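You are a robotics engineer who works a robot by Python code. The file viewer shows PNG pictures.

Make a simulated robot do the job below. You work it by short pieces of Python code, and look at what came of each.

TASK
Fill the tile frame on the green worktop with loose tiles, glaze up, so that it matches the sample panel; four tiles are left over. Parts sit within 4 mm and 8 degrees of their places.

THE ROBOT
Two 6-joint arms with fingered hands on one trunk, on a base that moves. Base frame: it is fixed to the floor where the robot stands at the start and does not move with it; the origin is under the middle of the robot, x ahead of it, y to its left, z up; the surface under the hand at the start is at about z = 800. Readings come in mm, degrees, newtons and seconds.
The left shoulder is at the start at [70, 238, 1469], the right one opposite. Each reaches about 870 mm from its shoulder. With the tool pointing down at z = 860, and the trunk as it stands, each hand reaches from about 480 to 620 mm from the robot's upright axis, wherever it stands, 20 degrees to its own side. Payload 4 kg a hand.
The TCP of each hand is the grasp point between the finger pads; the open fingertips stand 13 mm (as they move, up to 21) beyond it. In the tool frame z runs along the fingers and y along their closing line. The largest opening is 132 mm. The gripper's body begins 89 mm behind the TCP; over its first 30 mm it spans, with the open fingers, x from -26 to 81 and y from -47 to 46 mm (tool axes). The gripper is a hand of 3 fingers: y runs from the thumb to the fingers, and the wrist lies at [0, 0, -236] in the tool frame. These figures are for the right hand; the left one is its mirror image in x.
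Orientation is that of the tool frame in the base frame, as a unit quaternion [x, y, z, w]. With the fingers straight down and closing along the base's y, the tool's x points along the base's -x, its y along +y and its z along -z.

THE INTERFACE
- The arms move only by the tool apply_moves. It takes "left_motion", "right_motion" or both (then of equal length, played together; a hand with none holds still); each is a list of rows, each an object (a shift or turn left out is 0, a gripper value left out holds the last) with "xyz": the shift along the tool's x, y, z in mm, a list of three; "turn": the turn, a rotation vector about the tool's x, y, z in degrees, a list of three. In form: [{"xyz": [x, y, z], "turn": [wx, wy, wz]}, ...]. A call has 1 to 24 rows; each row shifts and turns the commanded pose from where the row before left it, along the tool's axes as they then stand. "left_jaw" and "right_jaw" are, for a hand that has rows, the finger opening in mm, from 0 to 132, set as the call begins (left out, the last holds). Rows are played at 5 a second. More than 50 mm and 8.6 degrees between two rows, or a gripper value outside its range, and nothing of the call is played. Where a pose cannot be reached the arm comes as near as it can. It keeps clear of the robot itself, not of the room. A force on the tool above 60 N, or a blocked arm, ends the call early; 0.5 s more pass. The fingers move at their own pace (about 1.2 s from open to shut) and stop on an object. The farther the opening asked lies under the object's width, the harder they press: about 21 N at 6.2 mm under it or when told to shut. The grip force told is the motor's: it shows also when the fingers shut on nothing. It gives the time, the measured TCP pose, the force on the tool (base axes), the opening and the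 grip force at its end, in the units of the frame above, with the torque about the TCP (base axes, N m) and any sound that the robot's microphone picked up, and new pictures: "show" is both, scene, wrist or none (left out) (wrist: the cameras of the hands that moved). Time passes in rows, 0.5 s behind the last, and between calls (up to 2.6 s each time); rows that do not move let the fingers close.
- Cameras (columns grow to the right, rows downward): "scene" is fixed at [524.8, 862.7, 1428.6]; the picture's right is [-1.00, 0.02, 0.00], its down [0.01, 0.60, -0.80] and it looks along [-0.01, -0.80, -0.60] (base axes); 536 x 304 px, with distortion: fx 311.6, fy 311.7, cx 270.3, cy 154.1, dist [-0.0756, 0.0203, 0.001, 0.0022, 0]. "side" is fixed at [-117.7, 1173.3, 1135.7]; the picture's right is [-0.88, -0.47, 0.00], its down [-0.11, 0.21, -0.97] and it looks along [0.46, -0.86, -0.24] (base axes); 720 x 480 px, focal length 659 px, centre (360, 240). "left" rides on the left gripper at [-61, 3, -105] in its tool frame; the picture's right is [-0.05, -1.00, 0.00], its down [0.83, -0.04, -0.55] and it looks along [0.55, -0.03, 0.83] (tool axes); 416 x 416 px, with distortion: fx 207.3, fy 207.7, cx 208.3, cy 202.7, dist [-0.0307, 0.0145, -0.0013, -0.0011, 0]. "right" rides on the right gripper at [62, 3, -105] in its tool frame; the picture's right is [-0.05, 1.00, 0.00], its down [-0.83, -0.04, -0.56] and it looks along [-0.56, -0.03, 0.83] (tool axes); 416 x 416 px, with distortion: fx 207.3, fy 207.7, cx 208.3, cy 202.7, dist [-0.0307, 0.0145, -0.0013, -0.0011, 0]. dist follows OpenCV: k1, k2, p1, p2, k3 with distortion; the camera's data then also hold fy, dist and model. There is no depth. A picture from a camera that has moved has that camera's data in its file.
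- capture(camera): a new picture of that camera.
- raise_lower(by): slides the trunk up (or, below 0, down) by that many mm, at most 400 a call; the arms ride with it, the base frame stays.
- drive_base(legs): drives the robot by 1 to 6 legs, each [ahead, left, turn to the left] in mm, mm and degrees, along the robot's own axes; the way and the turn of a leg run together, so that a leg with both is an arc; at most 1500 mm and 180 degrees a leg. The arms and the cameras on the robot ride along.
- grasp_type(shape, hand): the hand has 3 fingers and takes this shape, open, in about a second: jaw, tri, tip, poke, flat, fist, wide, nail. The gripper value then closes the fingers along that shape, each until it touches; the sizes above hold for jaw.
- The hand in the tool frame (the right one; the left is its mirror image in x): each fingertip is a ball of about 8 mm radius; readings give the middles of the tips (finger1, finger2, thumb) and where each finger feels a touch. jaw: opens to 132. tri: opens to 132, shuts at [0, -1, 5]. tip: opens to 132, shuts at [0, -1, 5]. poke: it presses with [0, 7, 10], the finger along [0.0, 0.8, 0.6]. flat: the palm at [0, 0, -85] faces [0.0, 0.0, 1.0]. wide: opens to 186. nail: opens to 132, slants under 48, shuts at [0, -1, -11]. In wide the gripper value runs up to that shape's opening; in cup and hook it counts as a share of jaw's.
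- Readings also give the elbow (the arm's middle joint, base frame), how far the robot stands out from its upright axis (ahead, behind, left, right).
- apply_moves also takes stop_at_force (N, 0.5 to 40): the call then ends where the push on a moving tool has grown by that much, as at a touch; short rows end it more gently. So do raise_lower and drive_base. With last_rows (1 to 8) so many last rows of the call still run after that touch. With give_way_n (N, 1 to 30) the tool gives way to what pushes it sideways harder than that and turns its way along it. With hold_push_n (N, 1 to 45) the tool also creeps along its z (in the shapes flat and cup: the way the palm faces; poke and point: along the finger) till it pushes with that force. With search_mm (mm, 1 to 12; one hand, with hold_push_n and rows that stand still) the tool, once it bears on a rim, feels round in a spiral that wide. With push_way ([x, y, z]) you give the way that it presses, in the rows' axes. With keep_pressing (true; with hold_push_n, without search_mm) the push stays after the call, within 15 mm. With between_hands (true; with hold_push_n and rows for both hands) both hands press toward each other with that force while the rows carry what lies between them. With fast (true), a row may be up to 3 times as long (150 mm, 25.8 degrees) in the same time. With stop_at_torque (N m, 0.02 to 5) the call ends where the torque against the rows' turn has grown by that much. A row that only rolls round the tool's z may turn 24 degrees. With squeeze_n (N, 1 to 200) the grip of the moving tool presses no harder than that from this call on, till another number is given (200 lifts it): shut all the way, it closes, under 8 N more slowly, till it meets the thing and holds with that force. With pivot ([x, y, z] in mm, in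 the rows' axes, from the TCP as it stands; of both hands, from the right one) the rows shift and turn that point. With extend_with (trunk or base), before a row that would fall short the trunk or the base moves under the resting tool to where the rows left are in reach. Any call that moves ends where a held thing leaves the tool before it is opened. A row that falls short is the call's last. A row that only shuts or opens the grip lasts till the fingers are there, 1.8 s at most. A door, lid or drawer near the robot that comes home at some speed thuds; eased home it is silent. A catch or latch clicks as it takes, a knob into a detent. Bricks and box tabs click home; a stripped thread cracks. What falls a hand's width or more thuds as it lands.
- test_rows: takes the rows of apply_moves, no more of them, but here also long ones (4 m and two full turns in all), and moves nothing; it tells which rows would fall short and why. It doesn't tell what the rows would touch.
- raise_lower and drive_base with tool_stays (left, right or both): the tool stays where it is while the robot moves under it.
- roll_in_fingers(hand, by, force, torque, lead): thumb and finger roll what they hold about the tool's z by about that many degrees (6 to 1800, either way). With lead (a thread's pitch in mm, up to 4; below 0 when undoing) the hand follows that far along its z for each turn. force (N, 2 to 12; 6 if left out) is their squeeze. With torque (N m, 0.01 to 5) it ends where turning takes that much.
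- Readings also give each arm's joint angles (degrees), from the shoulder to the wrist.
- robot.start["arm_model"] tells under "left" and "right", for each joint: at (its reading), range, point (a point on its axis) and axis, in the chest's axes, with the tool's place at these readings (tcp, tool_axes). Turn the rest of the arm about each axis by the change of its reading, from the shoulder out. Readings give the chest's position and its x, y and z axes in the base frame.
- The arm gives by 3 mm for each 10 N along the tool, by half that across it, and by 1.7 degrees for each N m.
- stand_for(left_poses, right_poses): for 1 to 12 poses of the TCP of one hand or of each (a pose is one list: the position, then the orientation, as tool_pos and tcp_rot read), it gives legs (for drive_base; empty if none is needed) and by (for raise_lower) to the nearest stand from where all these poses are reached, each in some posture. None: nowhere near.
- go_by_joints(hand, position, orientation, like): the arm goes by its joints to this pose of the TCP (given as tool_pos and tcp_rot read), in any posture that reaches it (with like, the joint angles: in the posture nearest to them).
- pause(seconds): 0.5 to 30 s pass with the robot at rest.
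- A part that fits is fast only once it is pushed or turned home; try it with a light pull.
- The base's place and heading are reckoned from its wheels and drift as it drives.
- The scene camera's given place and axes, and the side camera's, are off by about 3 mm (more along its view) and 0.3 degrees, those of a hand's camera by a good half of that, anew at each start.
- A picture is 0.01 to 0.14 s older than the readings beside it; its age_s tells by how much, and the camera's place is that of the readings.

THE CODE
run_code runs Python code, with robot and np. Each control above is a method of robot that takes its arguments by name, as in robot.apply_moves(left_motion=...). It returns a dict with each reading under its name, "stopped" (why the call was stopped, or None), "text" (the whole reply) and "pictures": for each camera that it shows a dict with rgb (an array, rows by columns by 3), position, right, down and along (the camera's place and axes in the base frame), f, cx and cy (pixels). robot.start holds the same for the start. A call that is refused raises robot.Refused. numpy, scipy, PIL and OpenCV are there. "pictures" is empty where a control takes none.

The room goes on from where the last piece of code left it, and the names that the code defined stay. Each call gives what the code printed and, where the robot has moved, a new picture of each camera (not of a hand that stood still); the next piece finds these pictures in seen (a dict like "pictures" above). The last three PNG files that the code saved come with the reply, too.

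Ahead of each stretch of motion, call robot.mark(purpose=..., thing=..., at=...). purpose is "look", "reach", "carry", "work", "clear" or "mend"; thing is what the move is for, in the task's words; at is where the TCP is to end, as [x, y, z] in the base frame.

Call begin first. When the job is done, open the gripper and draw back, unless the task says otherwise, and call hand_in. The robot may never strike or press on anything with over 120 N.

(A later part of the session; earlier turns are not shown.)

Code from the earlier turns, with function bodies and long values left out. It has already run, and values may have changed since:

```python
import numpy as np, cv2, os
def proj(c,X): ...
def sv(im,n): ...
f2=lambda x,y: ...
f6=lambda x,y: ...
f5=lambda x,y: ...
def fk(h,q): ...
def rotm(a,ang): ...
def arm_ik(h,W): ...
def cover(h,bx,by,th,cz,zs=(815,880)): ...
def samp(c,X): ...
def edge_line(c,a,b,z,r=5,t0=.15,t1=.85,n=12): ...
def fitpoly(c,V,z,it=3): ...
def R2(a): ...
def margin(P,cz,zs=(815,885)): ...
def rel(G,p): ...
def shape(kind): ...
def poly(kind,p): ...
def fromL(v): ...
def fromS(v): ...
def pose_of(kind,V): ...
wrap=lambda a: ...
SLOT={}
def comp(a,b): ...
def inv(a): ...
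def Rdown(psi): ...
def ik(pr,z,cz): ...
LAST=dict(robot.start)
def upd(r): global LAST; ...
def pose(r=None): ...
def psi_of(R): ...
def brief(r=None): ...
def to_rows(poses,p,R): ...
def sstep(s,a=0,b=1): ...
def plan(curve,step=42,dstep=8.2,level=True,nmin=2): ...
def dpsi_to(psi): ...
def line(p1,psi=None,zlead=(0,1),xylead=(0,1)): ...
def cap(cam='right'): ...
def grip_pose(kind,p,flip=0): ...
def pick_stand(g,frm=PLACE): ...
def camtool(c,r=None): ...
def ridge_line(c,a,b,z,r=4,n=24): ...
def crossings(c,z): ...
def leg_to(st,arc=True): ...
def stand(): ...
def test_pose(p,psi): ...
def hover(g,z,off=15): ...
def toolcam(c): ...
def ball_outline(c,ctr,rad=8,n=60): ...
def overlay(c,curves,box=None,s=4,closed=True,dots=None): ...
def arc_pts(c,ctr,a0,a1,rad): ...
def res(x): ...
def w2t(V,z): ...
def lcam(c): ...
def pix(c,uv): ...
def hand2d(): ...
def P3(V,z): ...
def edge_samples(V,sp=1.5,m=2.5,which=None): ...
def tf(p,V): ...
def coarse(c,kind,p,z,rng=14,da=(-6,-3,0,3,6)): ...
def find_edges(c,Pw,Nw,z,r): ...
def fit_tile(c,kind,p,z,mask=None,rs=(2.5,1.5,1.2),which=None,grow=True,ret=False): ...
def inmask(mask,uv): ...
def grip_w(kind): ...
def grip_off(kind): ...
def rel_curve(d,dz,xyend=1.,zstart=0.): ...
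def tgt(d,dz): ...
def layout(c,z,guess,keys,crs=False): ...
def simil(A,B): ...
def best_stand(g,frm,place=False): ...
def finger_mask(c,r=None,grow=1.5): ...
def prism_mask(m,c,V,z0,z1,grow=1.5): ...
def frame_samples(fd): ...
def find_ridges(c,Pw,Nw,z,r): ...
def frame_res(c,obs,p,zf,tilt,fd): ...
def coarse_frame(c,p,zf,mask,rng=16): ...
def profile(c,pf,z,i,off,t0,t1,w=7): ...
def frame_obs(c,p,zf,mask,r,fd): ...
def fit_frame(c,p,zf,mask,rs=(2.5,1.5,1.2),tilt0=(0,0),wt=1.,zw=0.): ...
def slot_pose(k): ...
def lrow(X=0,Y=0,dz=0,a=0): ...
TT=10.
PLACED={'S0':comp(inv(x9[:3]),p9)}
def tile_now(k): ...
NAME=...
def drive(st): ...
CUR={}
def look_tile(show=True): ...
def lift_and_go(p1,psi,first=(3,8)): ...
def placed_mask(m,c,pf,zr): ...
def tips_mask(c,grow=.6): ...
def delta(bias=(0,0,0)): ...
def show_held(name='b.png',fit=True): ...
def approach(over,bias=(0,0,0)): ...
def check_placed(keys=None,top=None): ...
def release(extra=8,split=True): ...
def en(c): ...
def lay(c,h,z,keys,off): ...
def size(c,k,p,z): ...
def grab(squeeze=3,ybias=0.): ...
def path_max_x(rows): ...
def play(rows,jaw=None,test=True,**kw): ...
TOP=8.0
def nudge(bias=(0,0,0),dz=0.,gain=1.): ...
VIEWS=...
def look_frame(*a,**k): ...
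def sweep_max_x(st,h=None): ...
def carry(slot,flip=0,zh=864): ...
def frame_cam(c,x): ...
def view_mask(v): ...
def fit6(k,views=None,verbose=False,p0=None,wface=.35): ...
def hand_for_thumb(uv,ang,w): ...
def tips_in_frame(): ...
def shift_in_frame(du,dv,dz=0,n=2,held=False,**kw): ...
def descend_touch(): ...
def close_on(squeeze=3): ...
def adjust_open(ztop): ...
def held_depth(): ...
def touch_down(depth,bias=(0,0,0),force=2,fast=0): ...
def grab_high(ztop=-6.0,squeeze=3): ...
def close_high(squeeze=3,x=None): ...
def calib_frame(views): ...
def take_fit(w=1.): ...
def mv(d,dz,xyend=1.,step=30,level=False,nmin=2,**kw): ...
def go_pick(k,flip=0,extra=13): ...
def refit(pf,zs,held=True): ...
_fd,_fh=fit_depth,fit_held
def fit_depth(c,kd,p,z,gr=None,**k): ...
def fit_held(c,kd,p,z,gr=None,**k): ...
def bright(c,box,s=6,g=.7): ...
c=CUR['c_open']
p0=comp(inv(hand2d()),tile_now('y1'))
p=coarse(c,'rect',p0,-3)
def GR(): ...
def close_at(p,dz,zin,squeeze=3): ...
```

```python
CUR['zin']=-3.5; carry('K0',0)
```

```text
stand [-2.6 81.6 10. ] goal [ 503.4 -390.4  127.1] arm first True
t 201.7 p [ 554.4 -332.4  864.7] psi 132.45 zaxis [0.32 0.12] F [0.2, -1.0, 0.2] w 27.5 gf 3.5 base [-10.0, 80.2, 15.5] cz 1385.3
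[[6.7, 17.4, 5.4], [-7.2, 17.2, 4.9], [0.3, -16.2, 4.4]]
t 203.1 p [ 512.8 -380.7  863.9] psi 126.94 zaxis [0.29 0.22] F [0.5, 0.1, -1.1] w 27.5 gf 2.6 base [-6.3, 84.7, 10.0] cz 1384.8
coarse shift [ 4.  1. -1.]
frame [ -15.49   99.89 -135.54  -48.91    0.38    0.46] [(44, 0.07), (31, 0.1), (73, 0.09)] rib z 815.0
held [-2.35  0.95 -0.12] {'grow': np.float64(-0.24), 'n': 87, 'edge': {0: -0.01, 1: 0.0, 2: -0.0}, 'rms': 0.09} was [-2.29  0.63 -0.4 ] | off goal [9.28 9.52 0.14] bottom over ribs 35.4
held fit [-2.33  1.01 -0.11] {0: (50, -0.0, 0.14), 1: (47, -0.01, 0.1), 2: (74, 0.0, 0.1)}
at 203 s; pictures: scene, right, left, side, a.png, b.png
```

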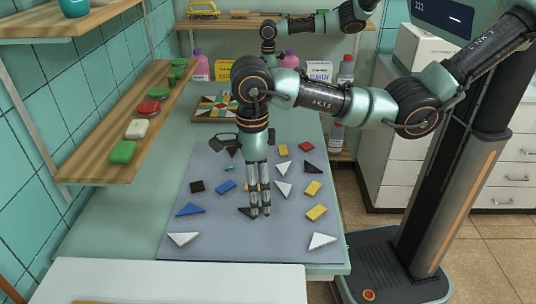

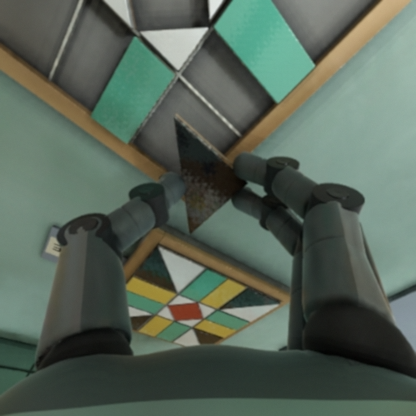

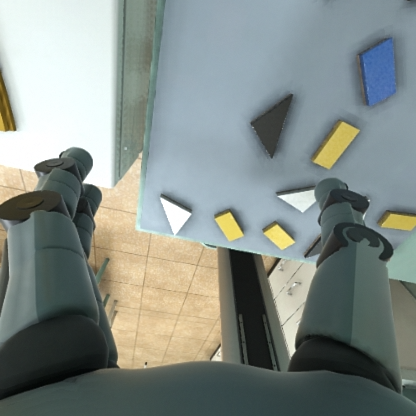

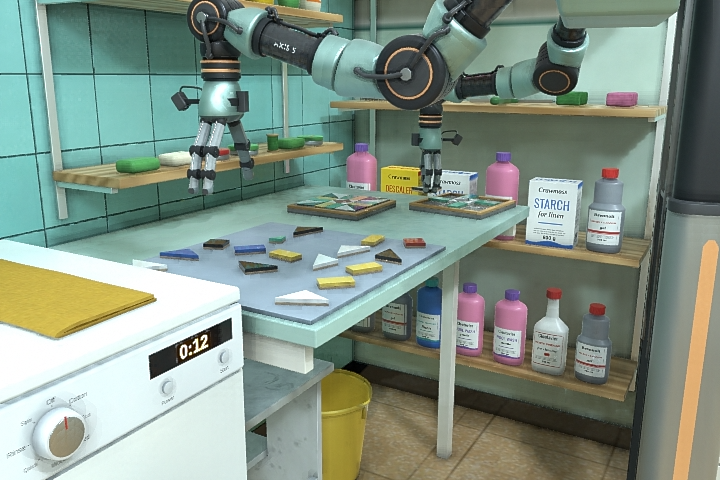

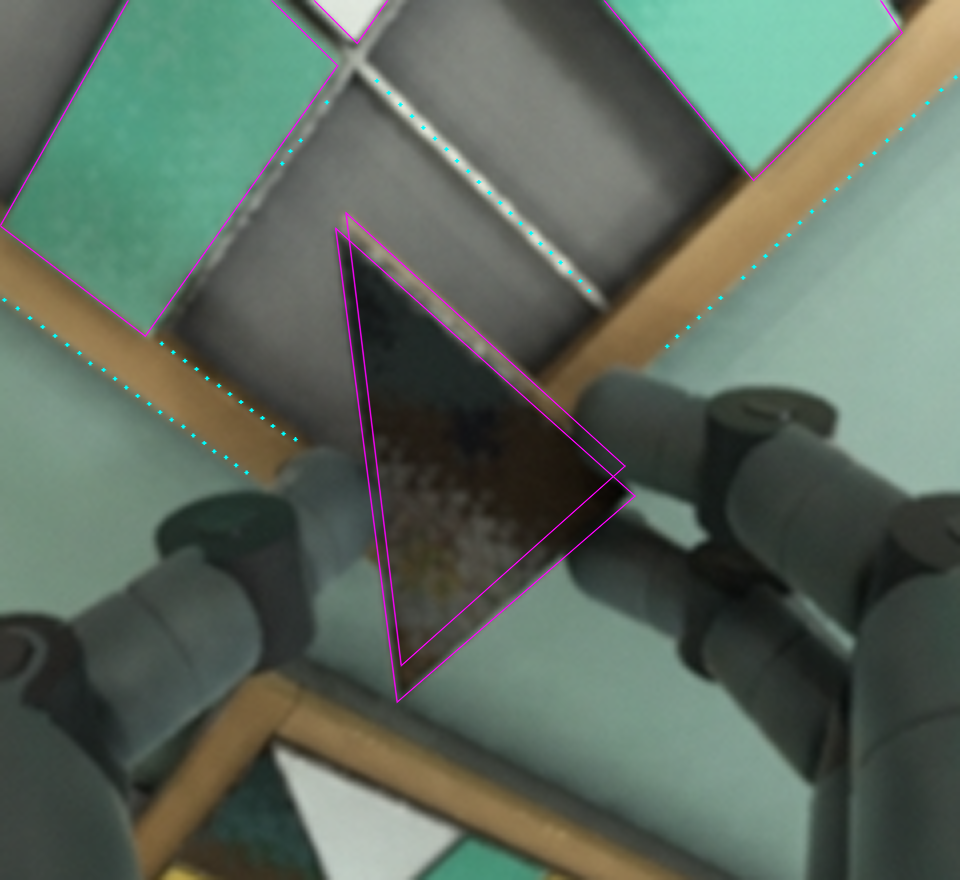

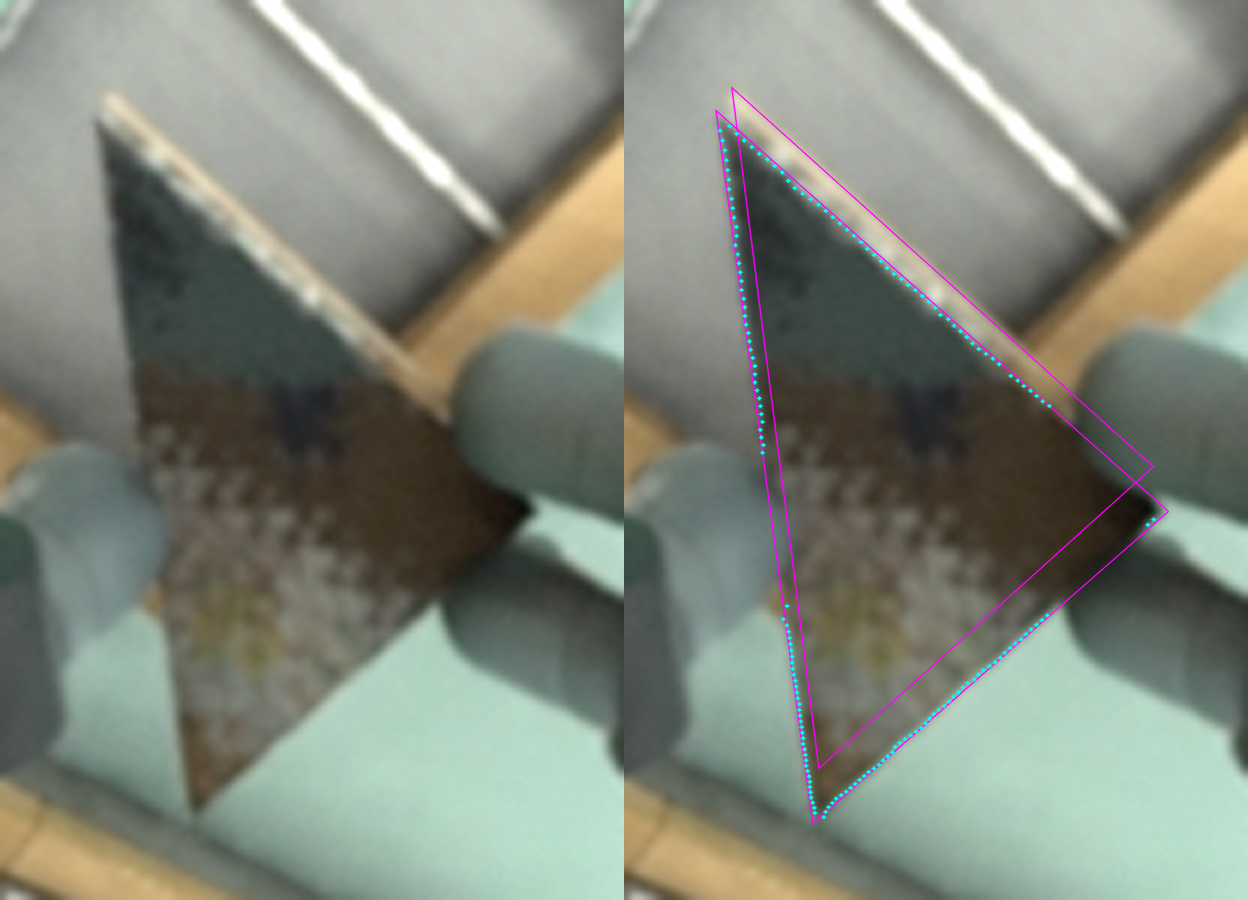

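```python
take_fit(); approach(6.5)
```

```text
t 204.4 p [ 502.6 -390.2  834.9] psi 126.47 zaxis [0.44 0.14] F [0.1, 0.3, -0.6] w 27.5 gf 2.6 base [-6.3, 84.7, 10.0] cz 1385.8
frame [ -16.06   86.4  -135.17  -20.47    0.52    0.48] [(37, 0.13), (40, 0.1), (72, 0.13)] rib z 814.4
held [-2.55  1.24  0.22] {'grow': np.float64(-0.19), 'n': 77, 'edge': {0: -0.01, 1: 0.03, 2: -0.03}, 'rms': 0.19} was [-2.34  0.98 -0.11] | off goal [-0.34 -0.31  0.06] bottom over ribs 7.0
held fit [-2.59  1.16  0.21] {0: (47, 0.02, 0.26), 1: (46, 0.09, 0.45), 2: (61, -0.0, 0.34)}
at 204 s; pictures: scene, right, side, a.png, b.png
```

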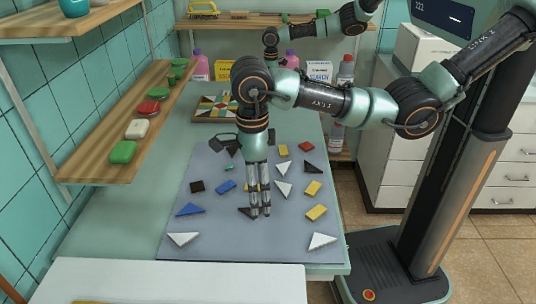

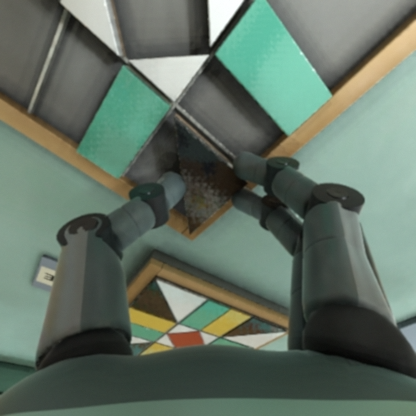

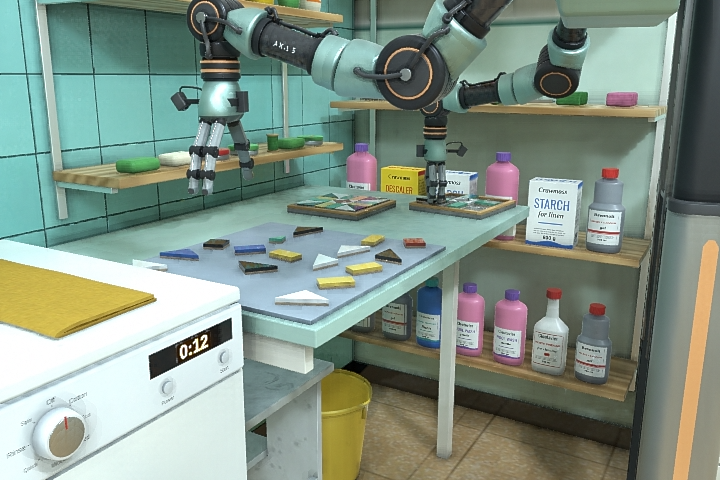

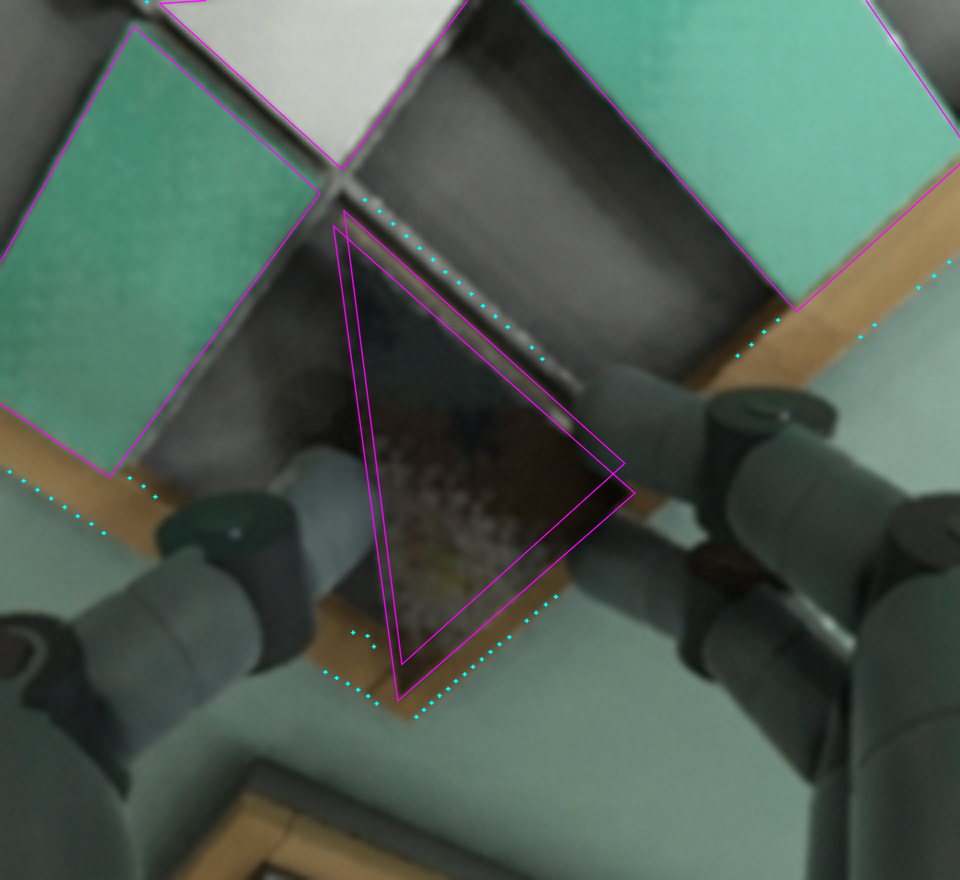

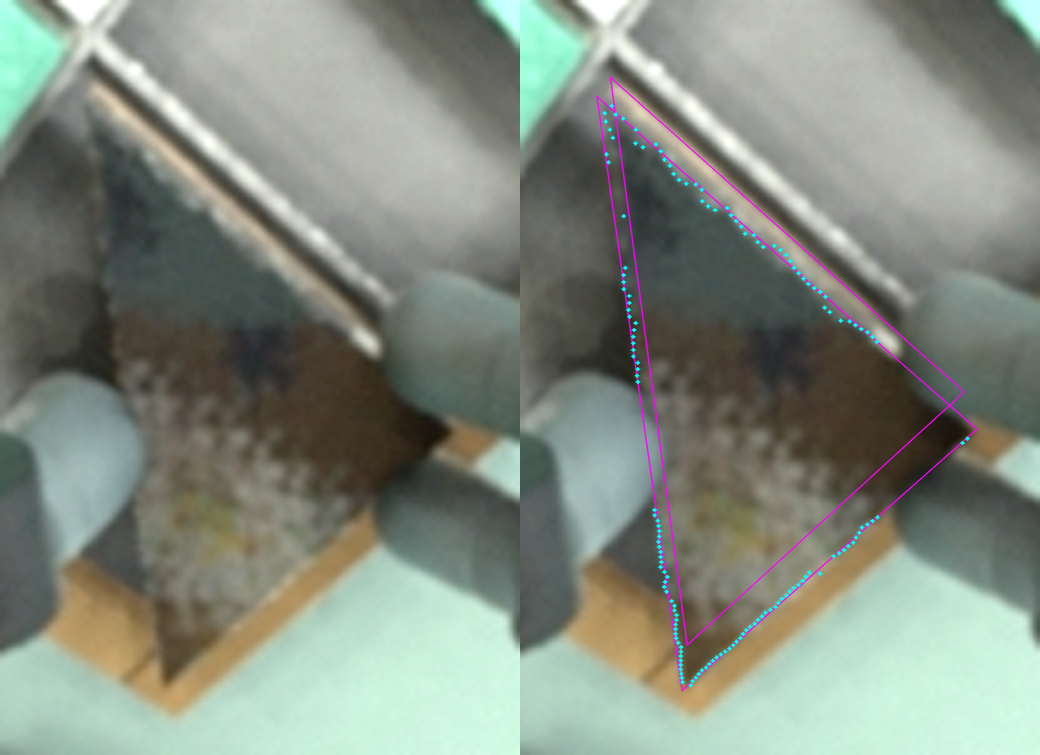

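```python
touch_down(3.8,bias=(0,-0.1,0))
```

```text
corr [-0.09 -0.39 -0.06]
STOPPED: stopped in row 5 (right hand): the force on the tool changed by as much as was asked; the commanded pose now lies on the row's line, as far along as the tool got
t 205.8 p [ 503.9 -389.1  834.1] psi 126.47 zaxis [ 0.36 -0.  ] F [0.4, -0.3, -0.8] w 27.5 gf 3.2 base [-6.3, 84.7, 10.0] cz 1385.7
frame [ -15.32   87.32 -135.4   -18.53    0.43    0.87] [(35, 0.16), (15, 0.08), (45, 0.12)] rib z 815.6
held [-2.73  1.4   0.5 ] {'grow': np.float64(-0.2), 'n': 81, 'edge': {0: 0.01, 1: 0.02, 2: 0.03}, 'rms': 0.18} was [-2.34  0.98 -0.11] | off goal [0.55 0.02 0.28] bottom over ribs 5.0
held fit [-2.72  1.47  0.67] {0: (49, 0.01, 0.27), 1: (47, -0.0, 0.21), 2: (68, 0.03, 0.31)}
at 206 s; pictures: scene, side, a.png, b.png
```

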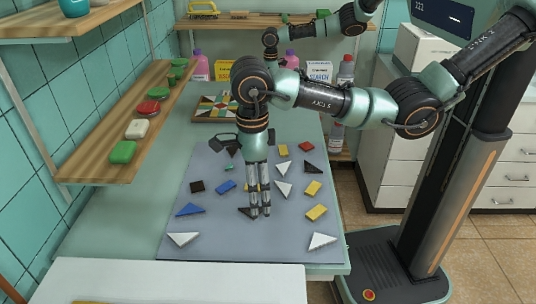

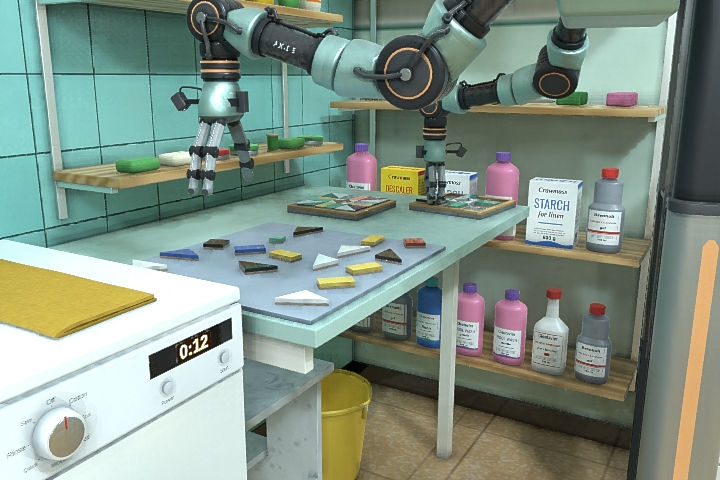

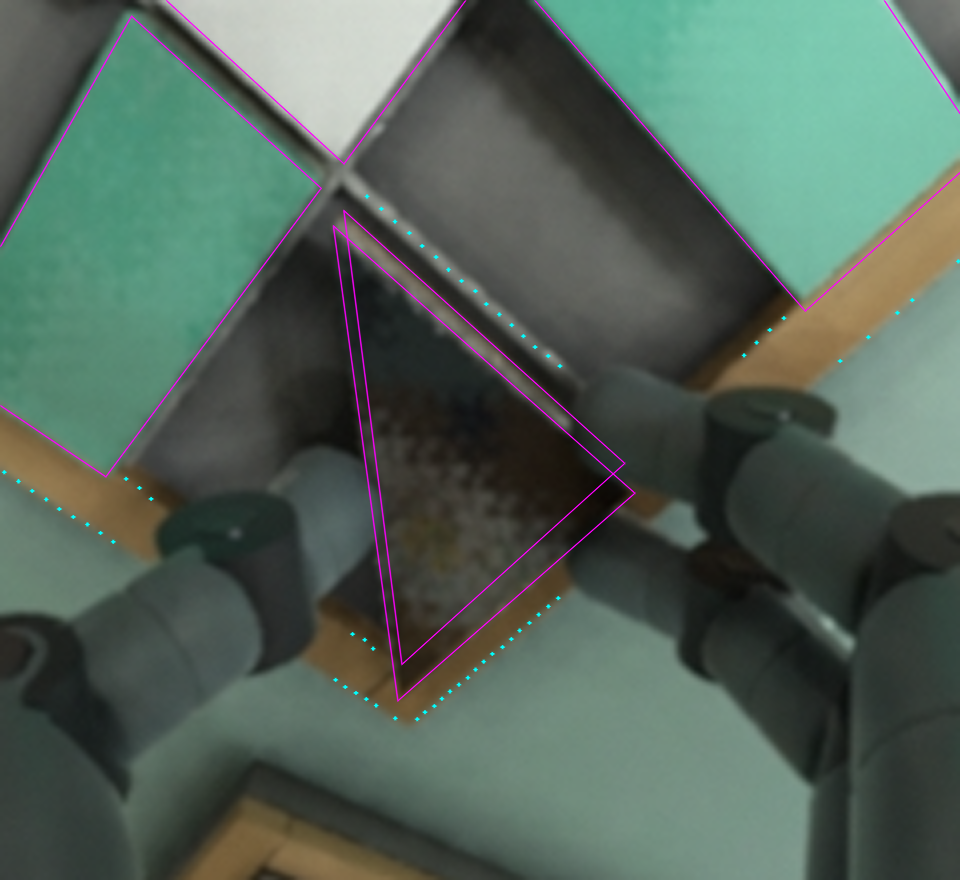

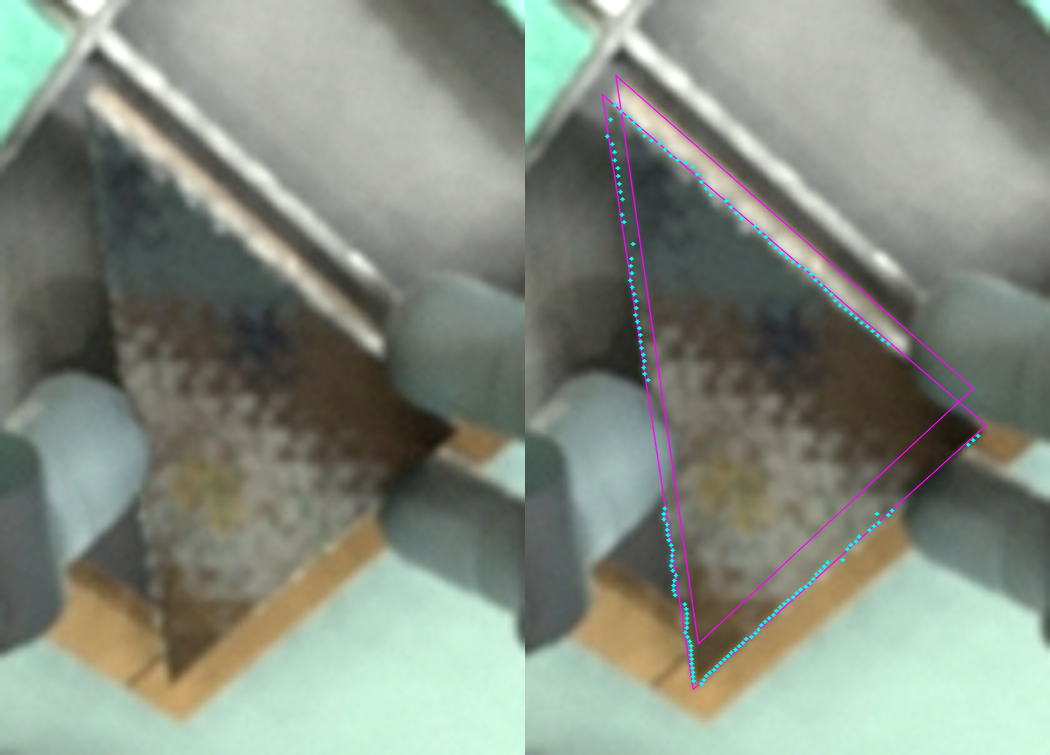

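```python
take_fit()
def let_go(extra=8,box=(130,290,90,260)):
    kd,slot=CUR['kd'],CUR['slot']; x=CUR['x']; before=comp(inv(x[:3]),CUR['inh']); PLACED[slot]=before; CUR['w0']=LAST['right_gripper_width']; w=CUR['w0']+extra
    robot.mark(purpose='carry',thing=NAME[CUR['k'][0]],at=tgt((0,0),0))
    r=play([lrow()],jaw=w,test=False); brief(); print(r['right_fingertips'],r.get('right_touch'))
    look_frame(pf=x[:3],zf=x[3],held=False,name='a.png',box=box); print('before',before.round(2)); PLACED.update(check_placed([slot])); print(tips_in_frame())
    show_slot(slot)
def show_slot(slot,name='b.png',top=None):
    c,x=CUR['c'],CUR['x']; kd=SLOT[slot][0]; V=poly(kd,comp(x[:3],PLACED[slot])); z=x[3]+(top or TOP)
    uv=np.vstack([proj(c,P3(V,zz)) for zz in (z,z-TT)]); lo=np.maximum((uv.min(0)-14).astype(int),0); hi=np.minimum((uv.max(0)+14).astype(int),415); s=int(min(10,900//(hi-lo).max()))
    c_=dict(c); sub=c['rgb'][lo[1]:hi[1],lo[0]:hi[0]]; t=np.percentile(sub,97); c_['rgb']=np.clip((c['rgb'].astype(float)/t)**.75*250,0,255).astype(np.uint8)
    b=(lo[0],hi[0],lo[1],hi[1]); sv(np.hstack([overlay(c_,[],b,s),overlay(c_,[proj(c,P3(V,z))],b,s)]),name)
let_go(8)
```

```text
t 206.8 p [ 504.  -388.8  834.5] psi 126.47 zaxis [0.44 0.14] F [0.2, 0.2, -0.1] w 33.5 gf 0.0 base [-6.3, 84.7, 10.1] cz 1385.8
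[[12.4, 25.7, 6.3], [-11.5, 25.8, 5.8], [0.1, -27.3, 5.5]] None
frame [ -15.01   87.34 -135.67  -19.07    0.51    1.32] [(40, 0.15), (20, 0.07), (52, 0.09)] rib z 815.4
before [ 51.34  70.   135.98]
K0 [ 51.3   69.82 135.86] off [ 0.47 -0.75  0.86] {'grow': np.float64(-0.03), 'n': 98, 'edge': {0: 0.01, 1: -0.01, 2: -0.01}, 'rms': 0.11}
[array([23.2, 82.1, 12.8]), array([39.9, 99.2, 13.3]), array([69.8, 53.8, 13.6])]
at 207 s; pictures: scene, right, side, a.png, b.png
```

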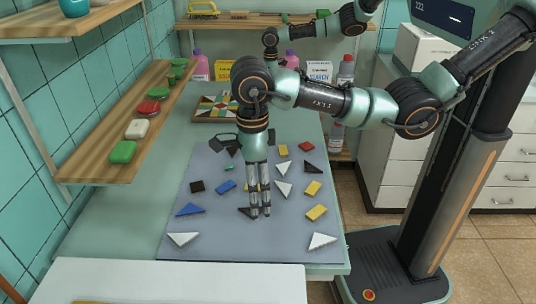

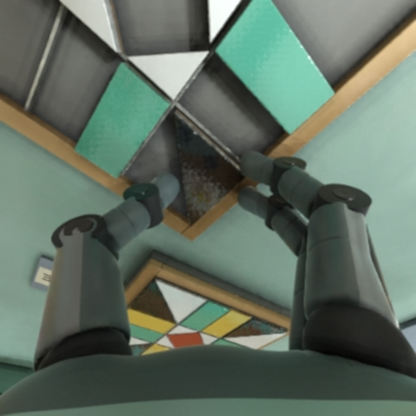

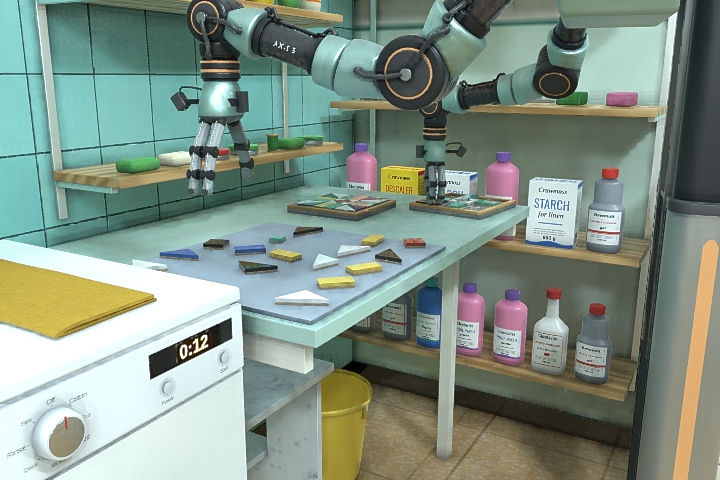

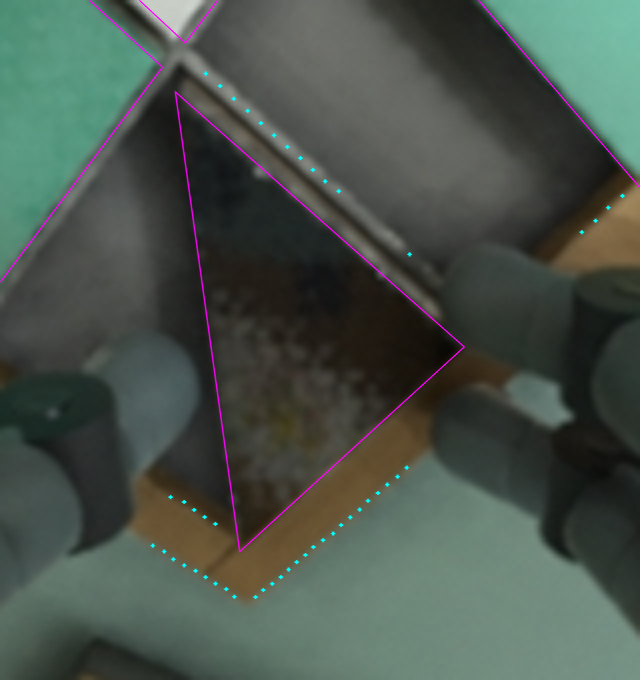

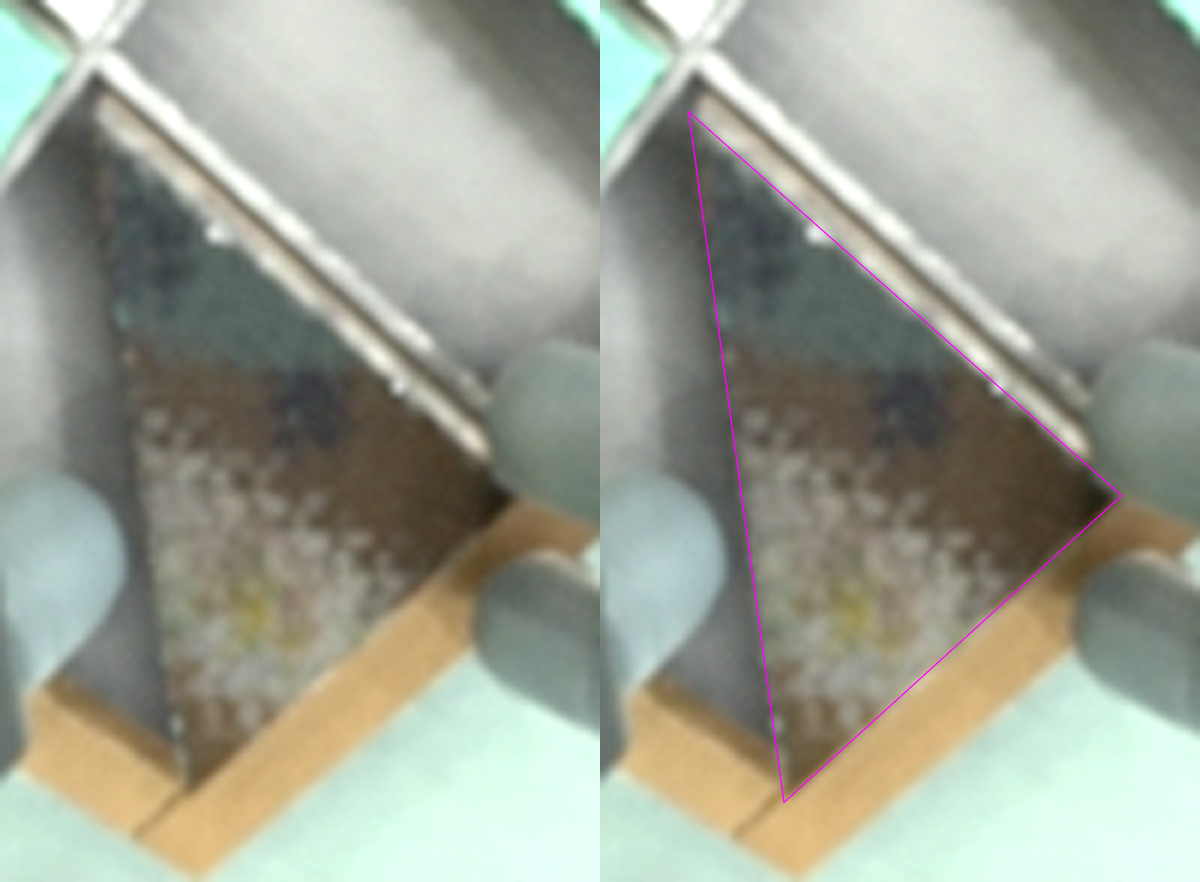

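```python
def snug(slot,over=.5,force=2):
    x=CUR['x']; p=PLACED[slot]; th=tips_in_frame()[2]; ax=R2(p[2])[:,0]; dist=(p[:2]-th[:2])@ax-13.25; h=th[2]-TOP
    free=dist-np.sqrt(max(64-h*h,9)); i=int(slot[1]); corner=R2(90*i)@np.array([31.1+18.73,90.3-18.73]); g=corner-p[:2]; gap=g@ax
    print('free %.1f gap %.1f'%(free,gap)); v=R2(x[2])@(g*(1+over/gap)); n=int(np.ceil((gap+over)/1.2))
    robot.mark(purpose='work',thing=NAME[slot[0].lower()],at=tgt((free+v[0],v[1]),0))
    r=play([lrow(X=free-.6)]+[lrow(X=(v[0]+.6)/n,Y=v[1]/n)]*n,stop_at_force=force,test=False); brief(); print(r.get('right_touch'))
    for v_ in VIEWS:
        if slot in v_[4]: v_[4].remove(slot)
    look_frame(pf=comp(inv((free+gap,v[1],0)),x[:3]),zf=x[3],held=False,box=(110,290,90,260)); PLACED[slot]=np.r_[p[:2]+.7*g,p[2]]; PLACED.update(check_placed([slot])); show_slot(slot)
snug('K0')
```

```text
free 5.5 gap 2.3
STOPPED: stopped in row 4 (right hand): the force on the tool changed by as much as was asked; the commanded pose now lies on the row's line, as far along as the tool got
t 208.1 p [ 500.3 -385.5  834.6] psi 126.47 zaxis [ 0.36 -0.  ] F [0.1, 0.1, 2.0] w 36.1 gf 0.1 base [-6.3, 84.7, 10.1] cz 1385.8
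[[6.3, 25.6, 15.2], [-7.8, 26.5, 14.8], None]
frame [ -21.29   87.41 -135.26  -18.73    0.29    0.87] [(51, 0.16), (39, 0.12), (82, 0.16)] rib z 815.9
K0 [ 50.77  70.84 135.39] off [-0.06  0.27  0.39] {'grow': np.float64(-0.46), 'n': 91, 'edge': {0: 0.01, 1: 0.0, 2: 0.01}, 'rms': 0.1}
at 208 s; pictures: scene, right, side, a.png, b.png
```

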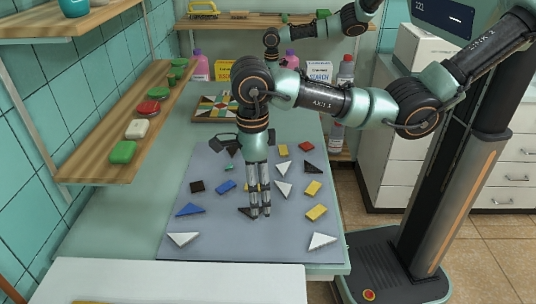

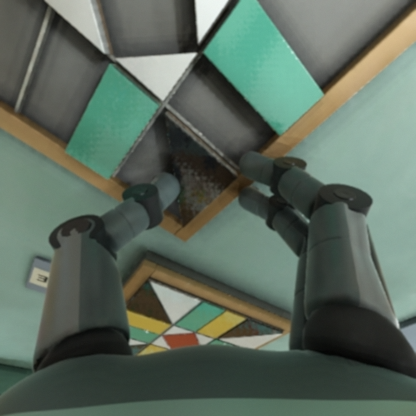

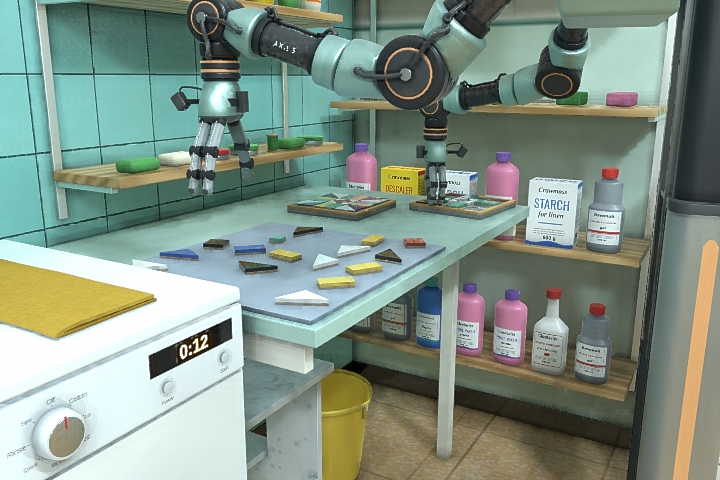

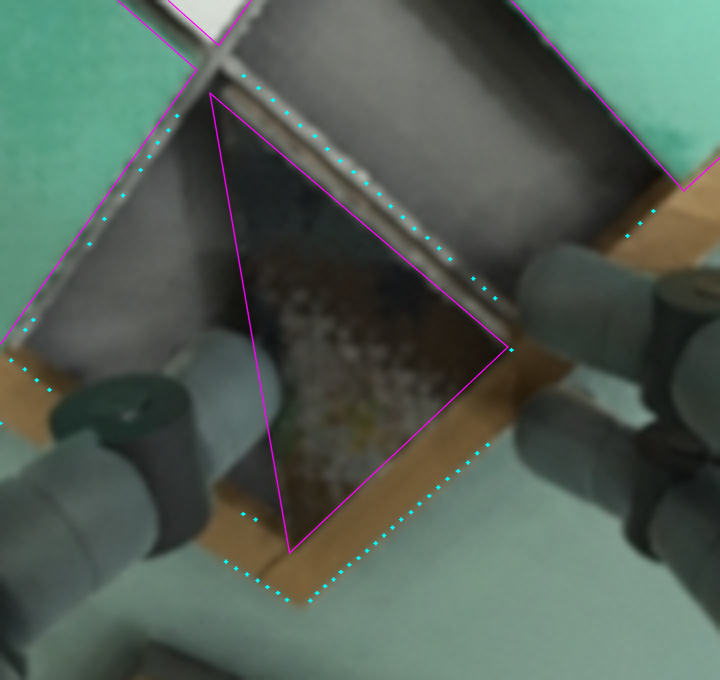

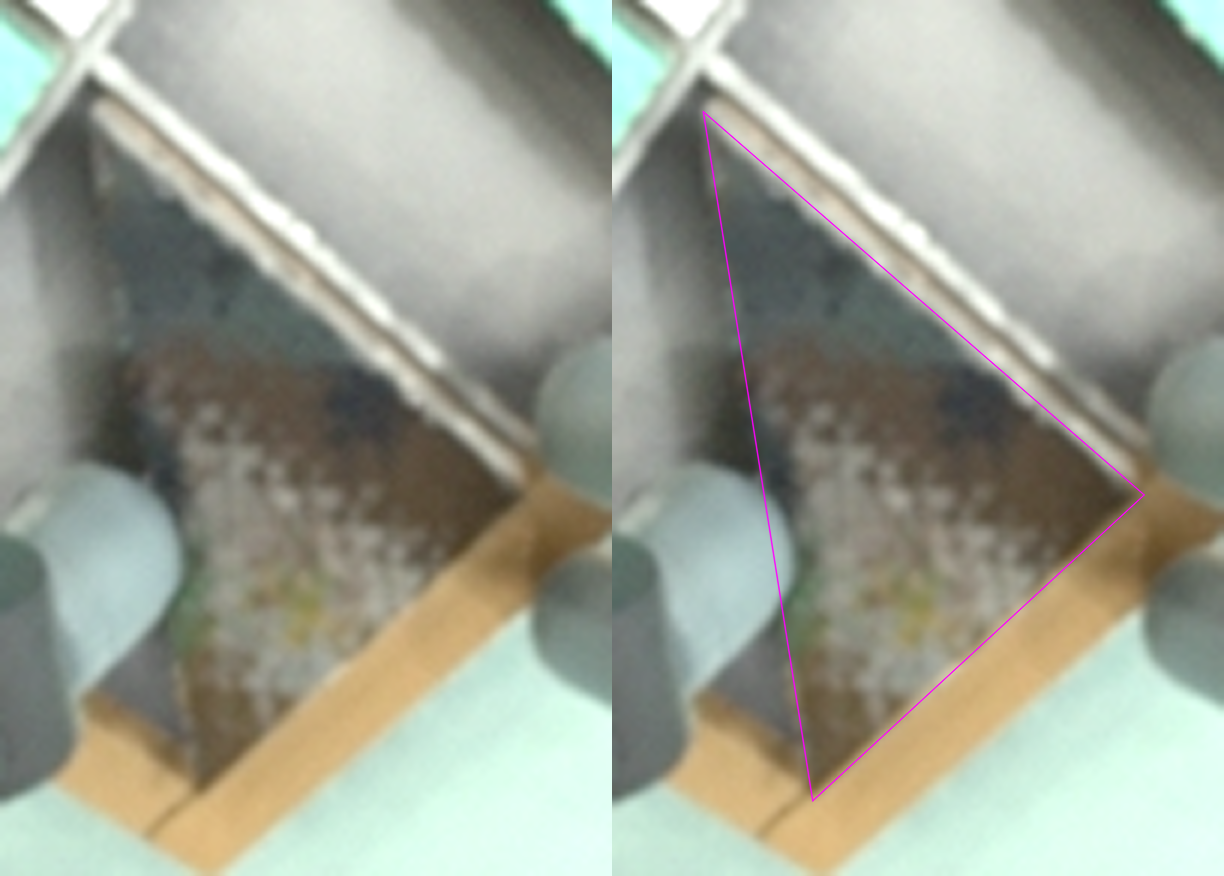

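```python
def draw_back(slot=None,back=0.,zh=50):
    x=CUR['x']; up_=max(zh+x[3],20); robot.mark(purpose='clear',thing=NAME[CUR['k'][0]],at=tgt((back,-12),up_))
    r=play([lrow(dz=4,X=back),lrow(dz=(up_-4)*.35,Y=-2),lrow(dz=(up_-4)*.4,Y=-6),lrow(dz=(up_-4)*.25,Y=-4)]); brief()
    look_frame(pf=comp(inv((back,-12,0)),x[:3]),zf=x[3]-up_,held=False); slot=slot or CUR['slot']; o=check_placed([slot]); PLACED[slot]=o.get(slot,PLACED[slot]); show_slot(slot); fit6(slot)
draw_back(back=-1.5)
```

```text
t 209.3 p [ 509.6 -379.9  865.2] psi 126.47 zaxis [ 0.51 -0.07] F [0.2, -0.8, -0.6] w 35.8 gf 0.1 base [-6.3, 84.7, 10.1] cz 1385.8
frame [ -20.29   97.94 -135.23  -50.18    0.43    0.72] [(21, 0.08), (32, 0.11), (111, 0.09)] rib z 815.0
K0 [ 50.94  70.72 135.18] off [0.11 0.15 0.18] {'grow': np.float64(-0.16), 'n': 112, 'edge': {0: 0.0, 1: 0.02, 2: 0.0}, 'rms': 0.12}
K0 pose [ 51.35  71.04 135.06] dz -0.2 tilt [ 0.4 -1.3] grow -0.08 corners [(89, 90, -0.4), (33, 90, -0.7), (33, 34, 0.5)] views 2
at 209 s; pictures: scene, right, side, a.png, b.png
```

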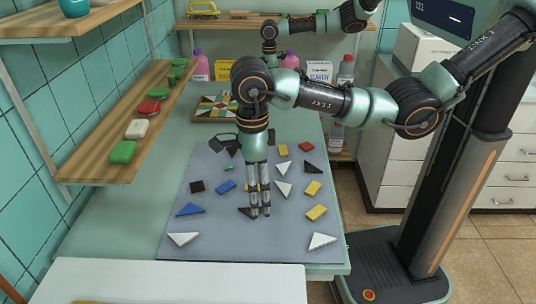

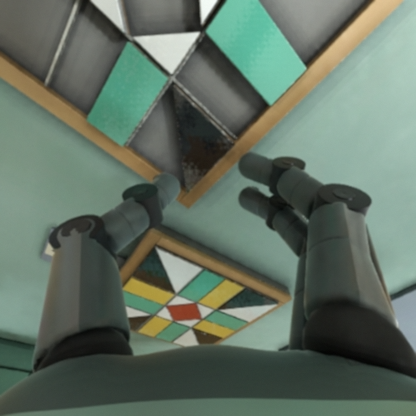

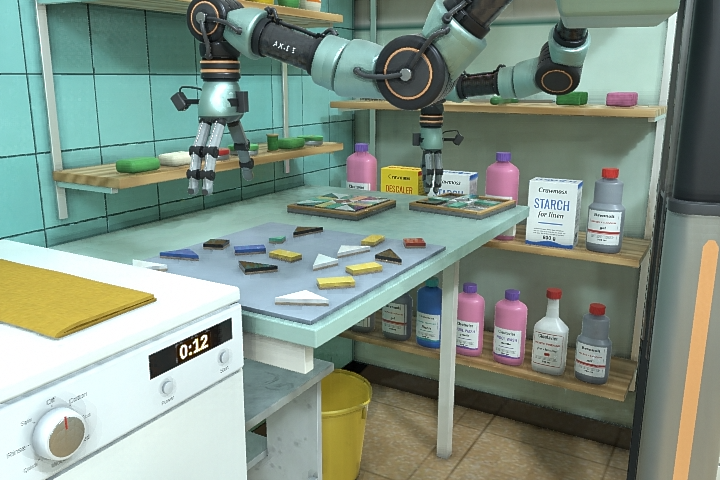

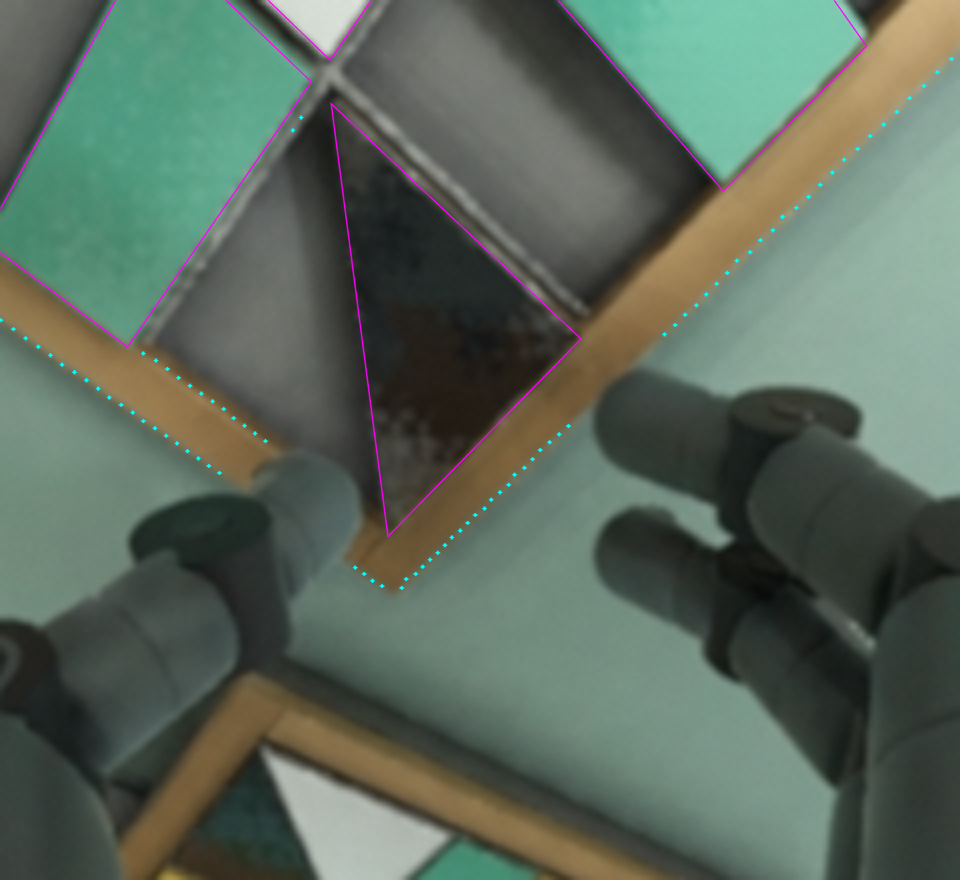

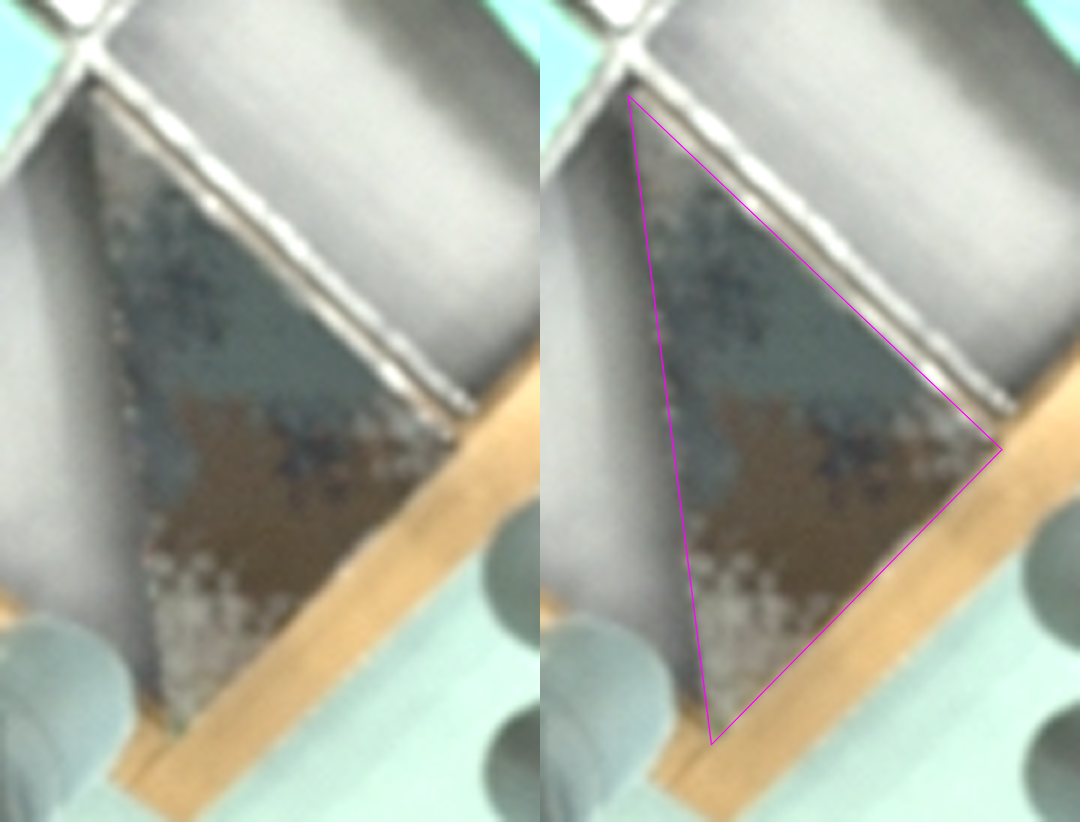

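```python
def ray_(c,u,v):
    K=np.array([[c['f'],0,c['cx']],[0,c.get('fy',c['f']),c['cy']],[0,0,1]]); d=np.array(c.get('dist',[0]*5),float)
    x,y=cv2.undistortPoints(np.array([[[u,v]]],float),K,d)[0,0]; r=x*np.array(c['right'])+y*np.array(c['down'])+np.array(c['along']); return np.array(c['position']),r/np.linalg.norm(r)
def tri_(rs):
    A=sum(np.eye(3)-np.outer(r,r) for p,r in rs); b=sum((np.eye(3)-np.outer(r,r))@p for p,r in rs); X=np.linalg.solve(A,b); return X,[np.linalg.norm(np.cross(X-p,r)) for p,r in rs]
print(tri_([ray_(seen['scene'],305,265),ray_(seen['side'],238,288)]))
g=grip_pose('big',tile_now('k4')); print(best_stand(g,stand()), LAST['left_tool_pos'], LAST['stands out'])
```

```text
(array([444.9557566 , 478.68684705, 847.1835057 ]), [np.float64(0.28731376997765), np.float64(0.28731376997753055)])
[ -1.3 120.   38. ] [543.5, 371.1, 980.8] [680.0, 251.0, 297.0, 612.0]
at 209 s; pictures: none, as the robot has not moved
```

```python
go_pick('k4',0)
```

```text
stand [ -1.3 120.   38. ] grip [559.3 296.2  94.6]
t 214.5 p [571.4 296.3 863.3] psi 94.47 zaxis [0.11 0.  ] F [0.6, -0.3, 0.5] w 43.8 gf 0.1 base [-8.8, 120.0, 37.2] cz 1384.8
hover miss [ 0.2 -0.9  0.3]
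tile [-7.27 14.2  -0.1 ] expected [-1.4 12.1  0.1] {'grow': np.float64(-0.09), 'n': 117, 'edge': {0: 0.0, 1: 0.01, 2: 0.0}, 'rms': 0.1}
at 215 s; pictures: scene, right, left, side, a.png
```

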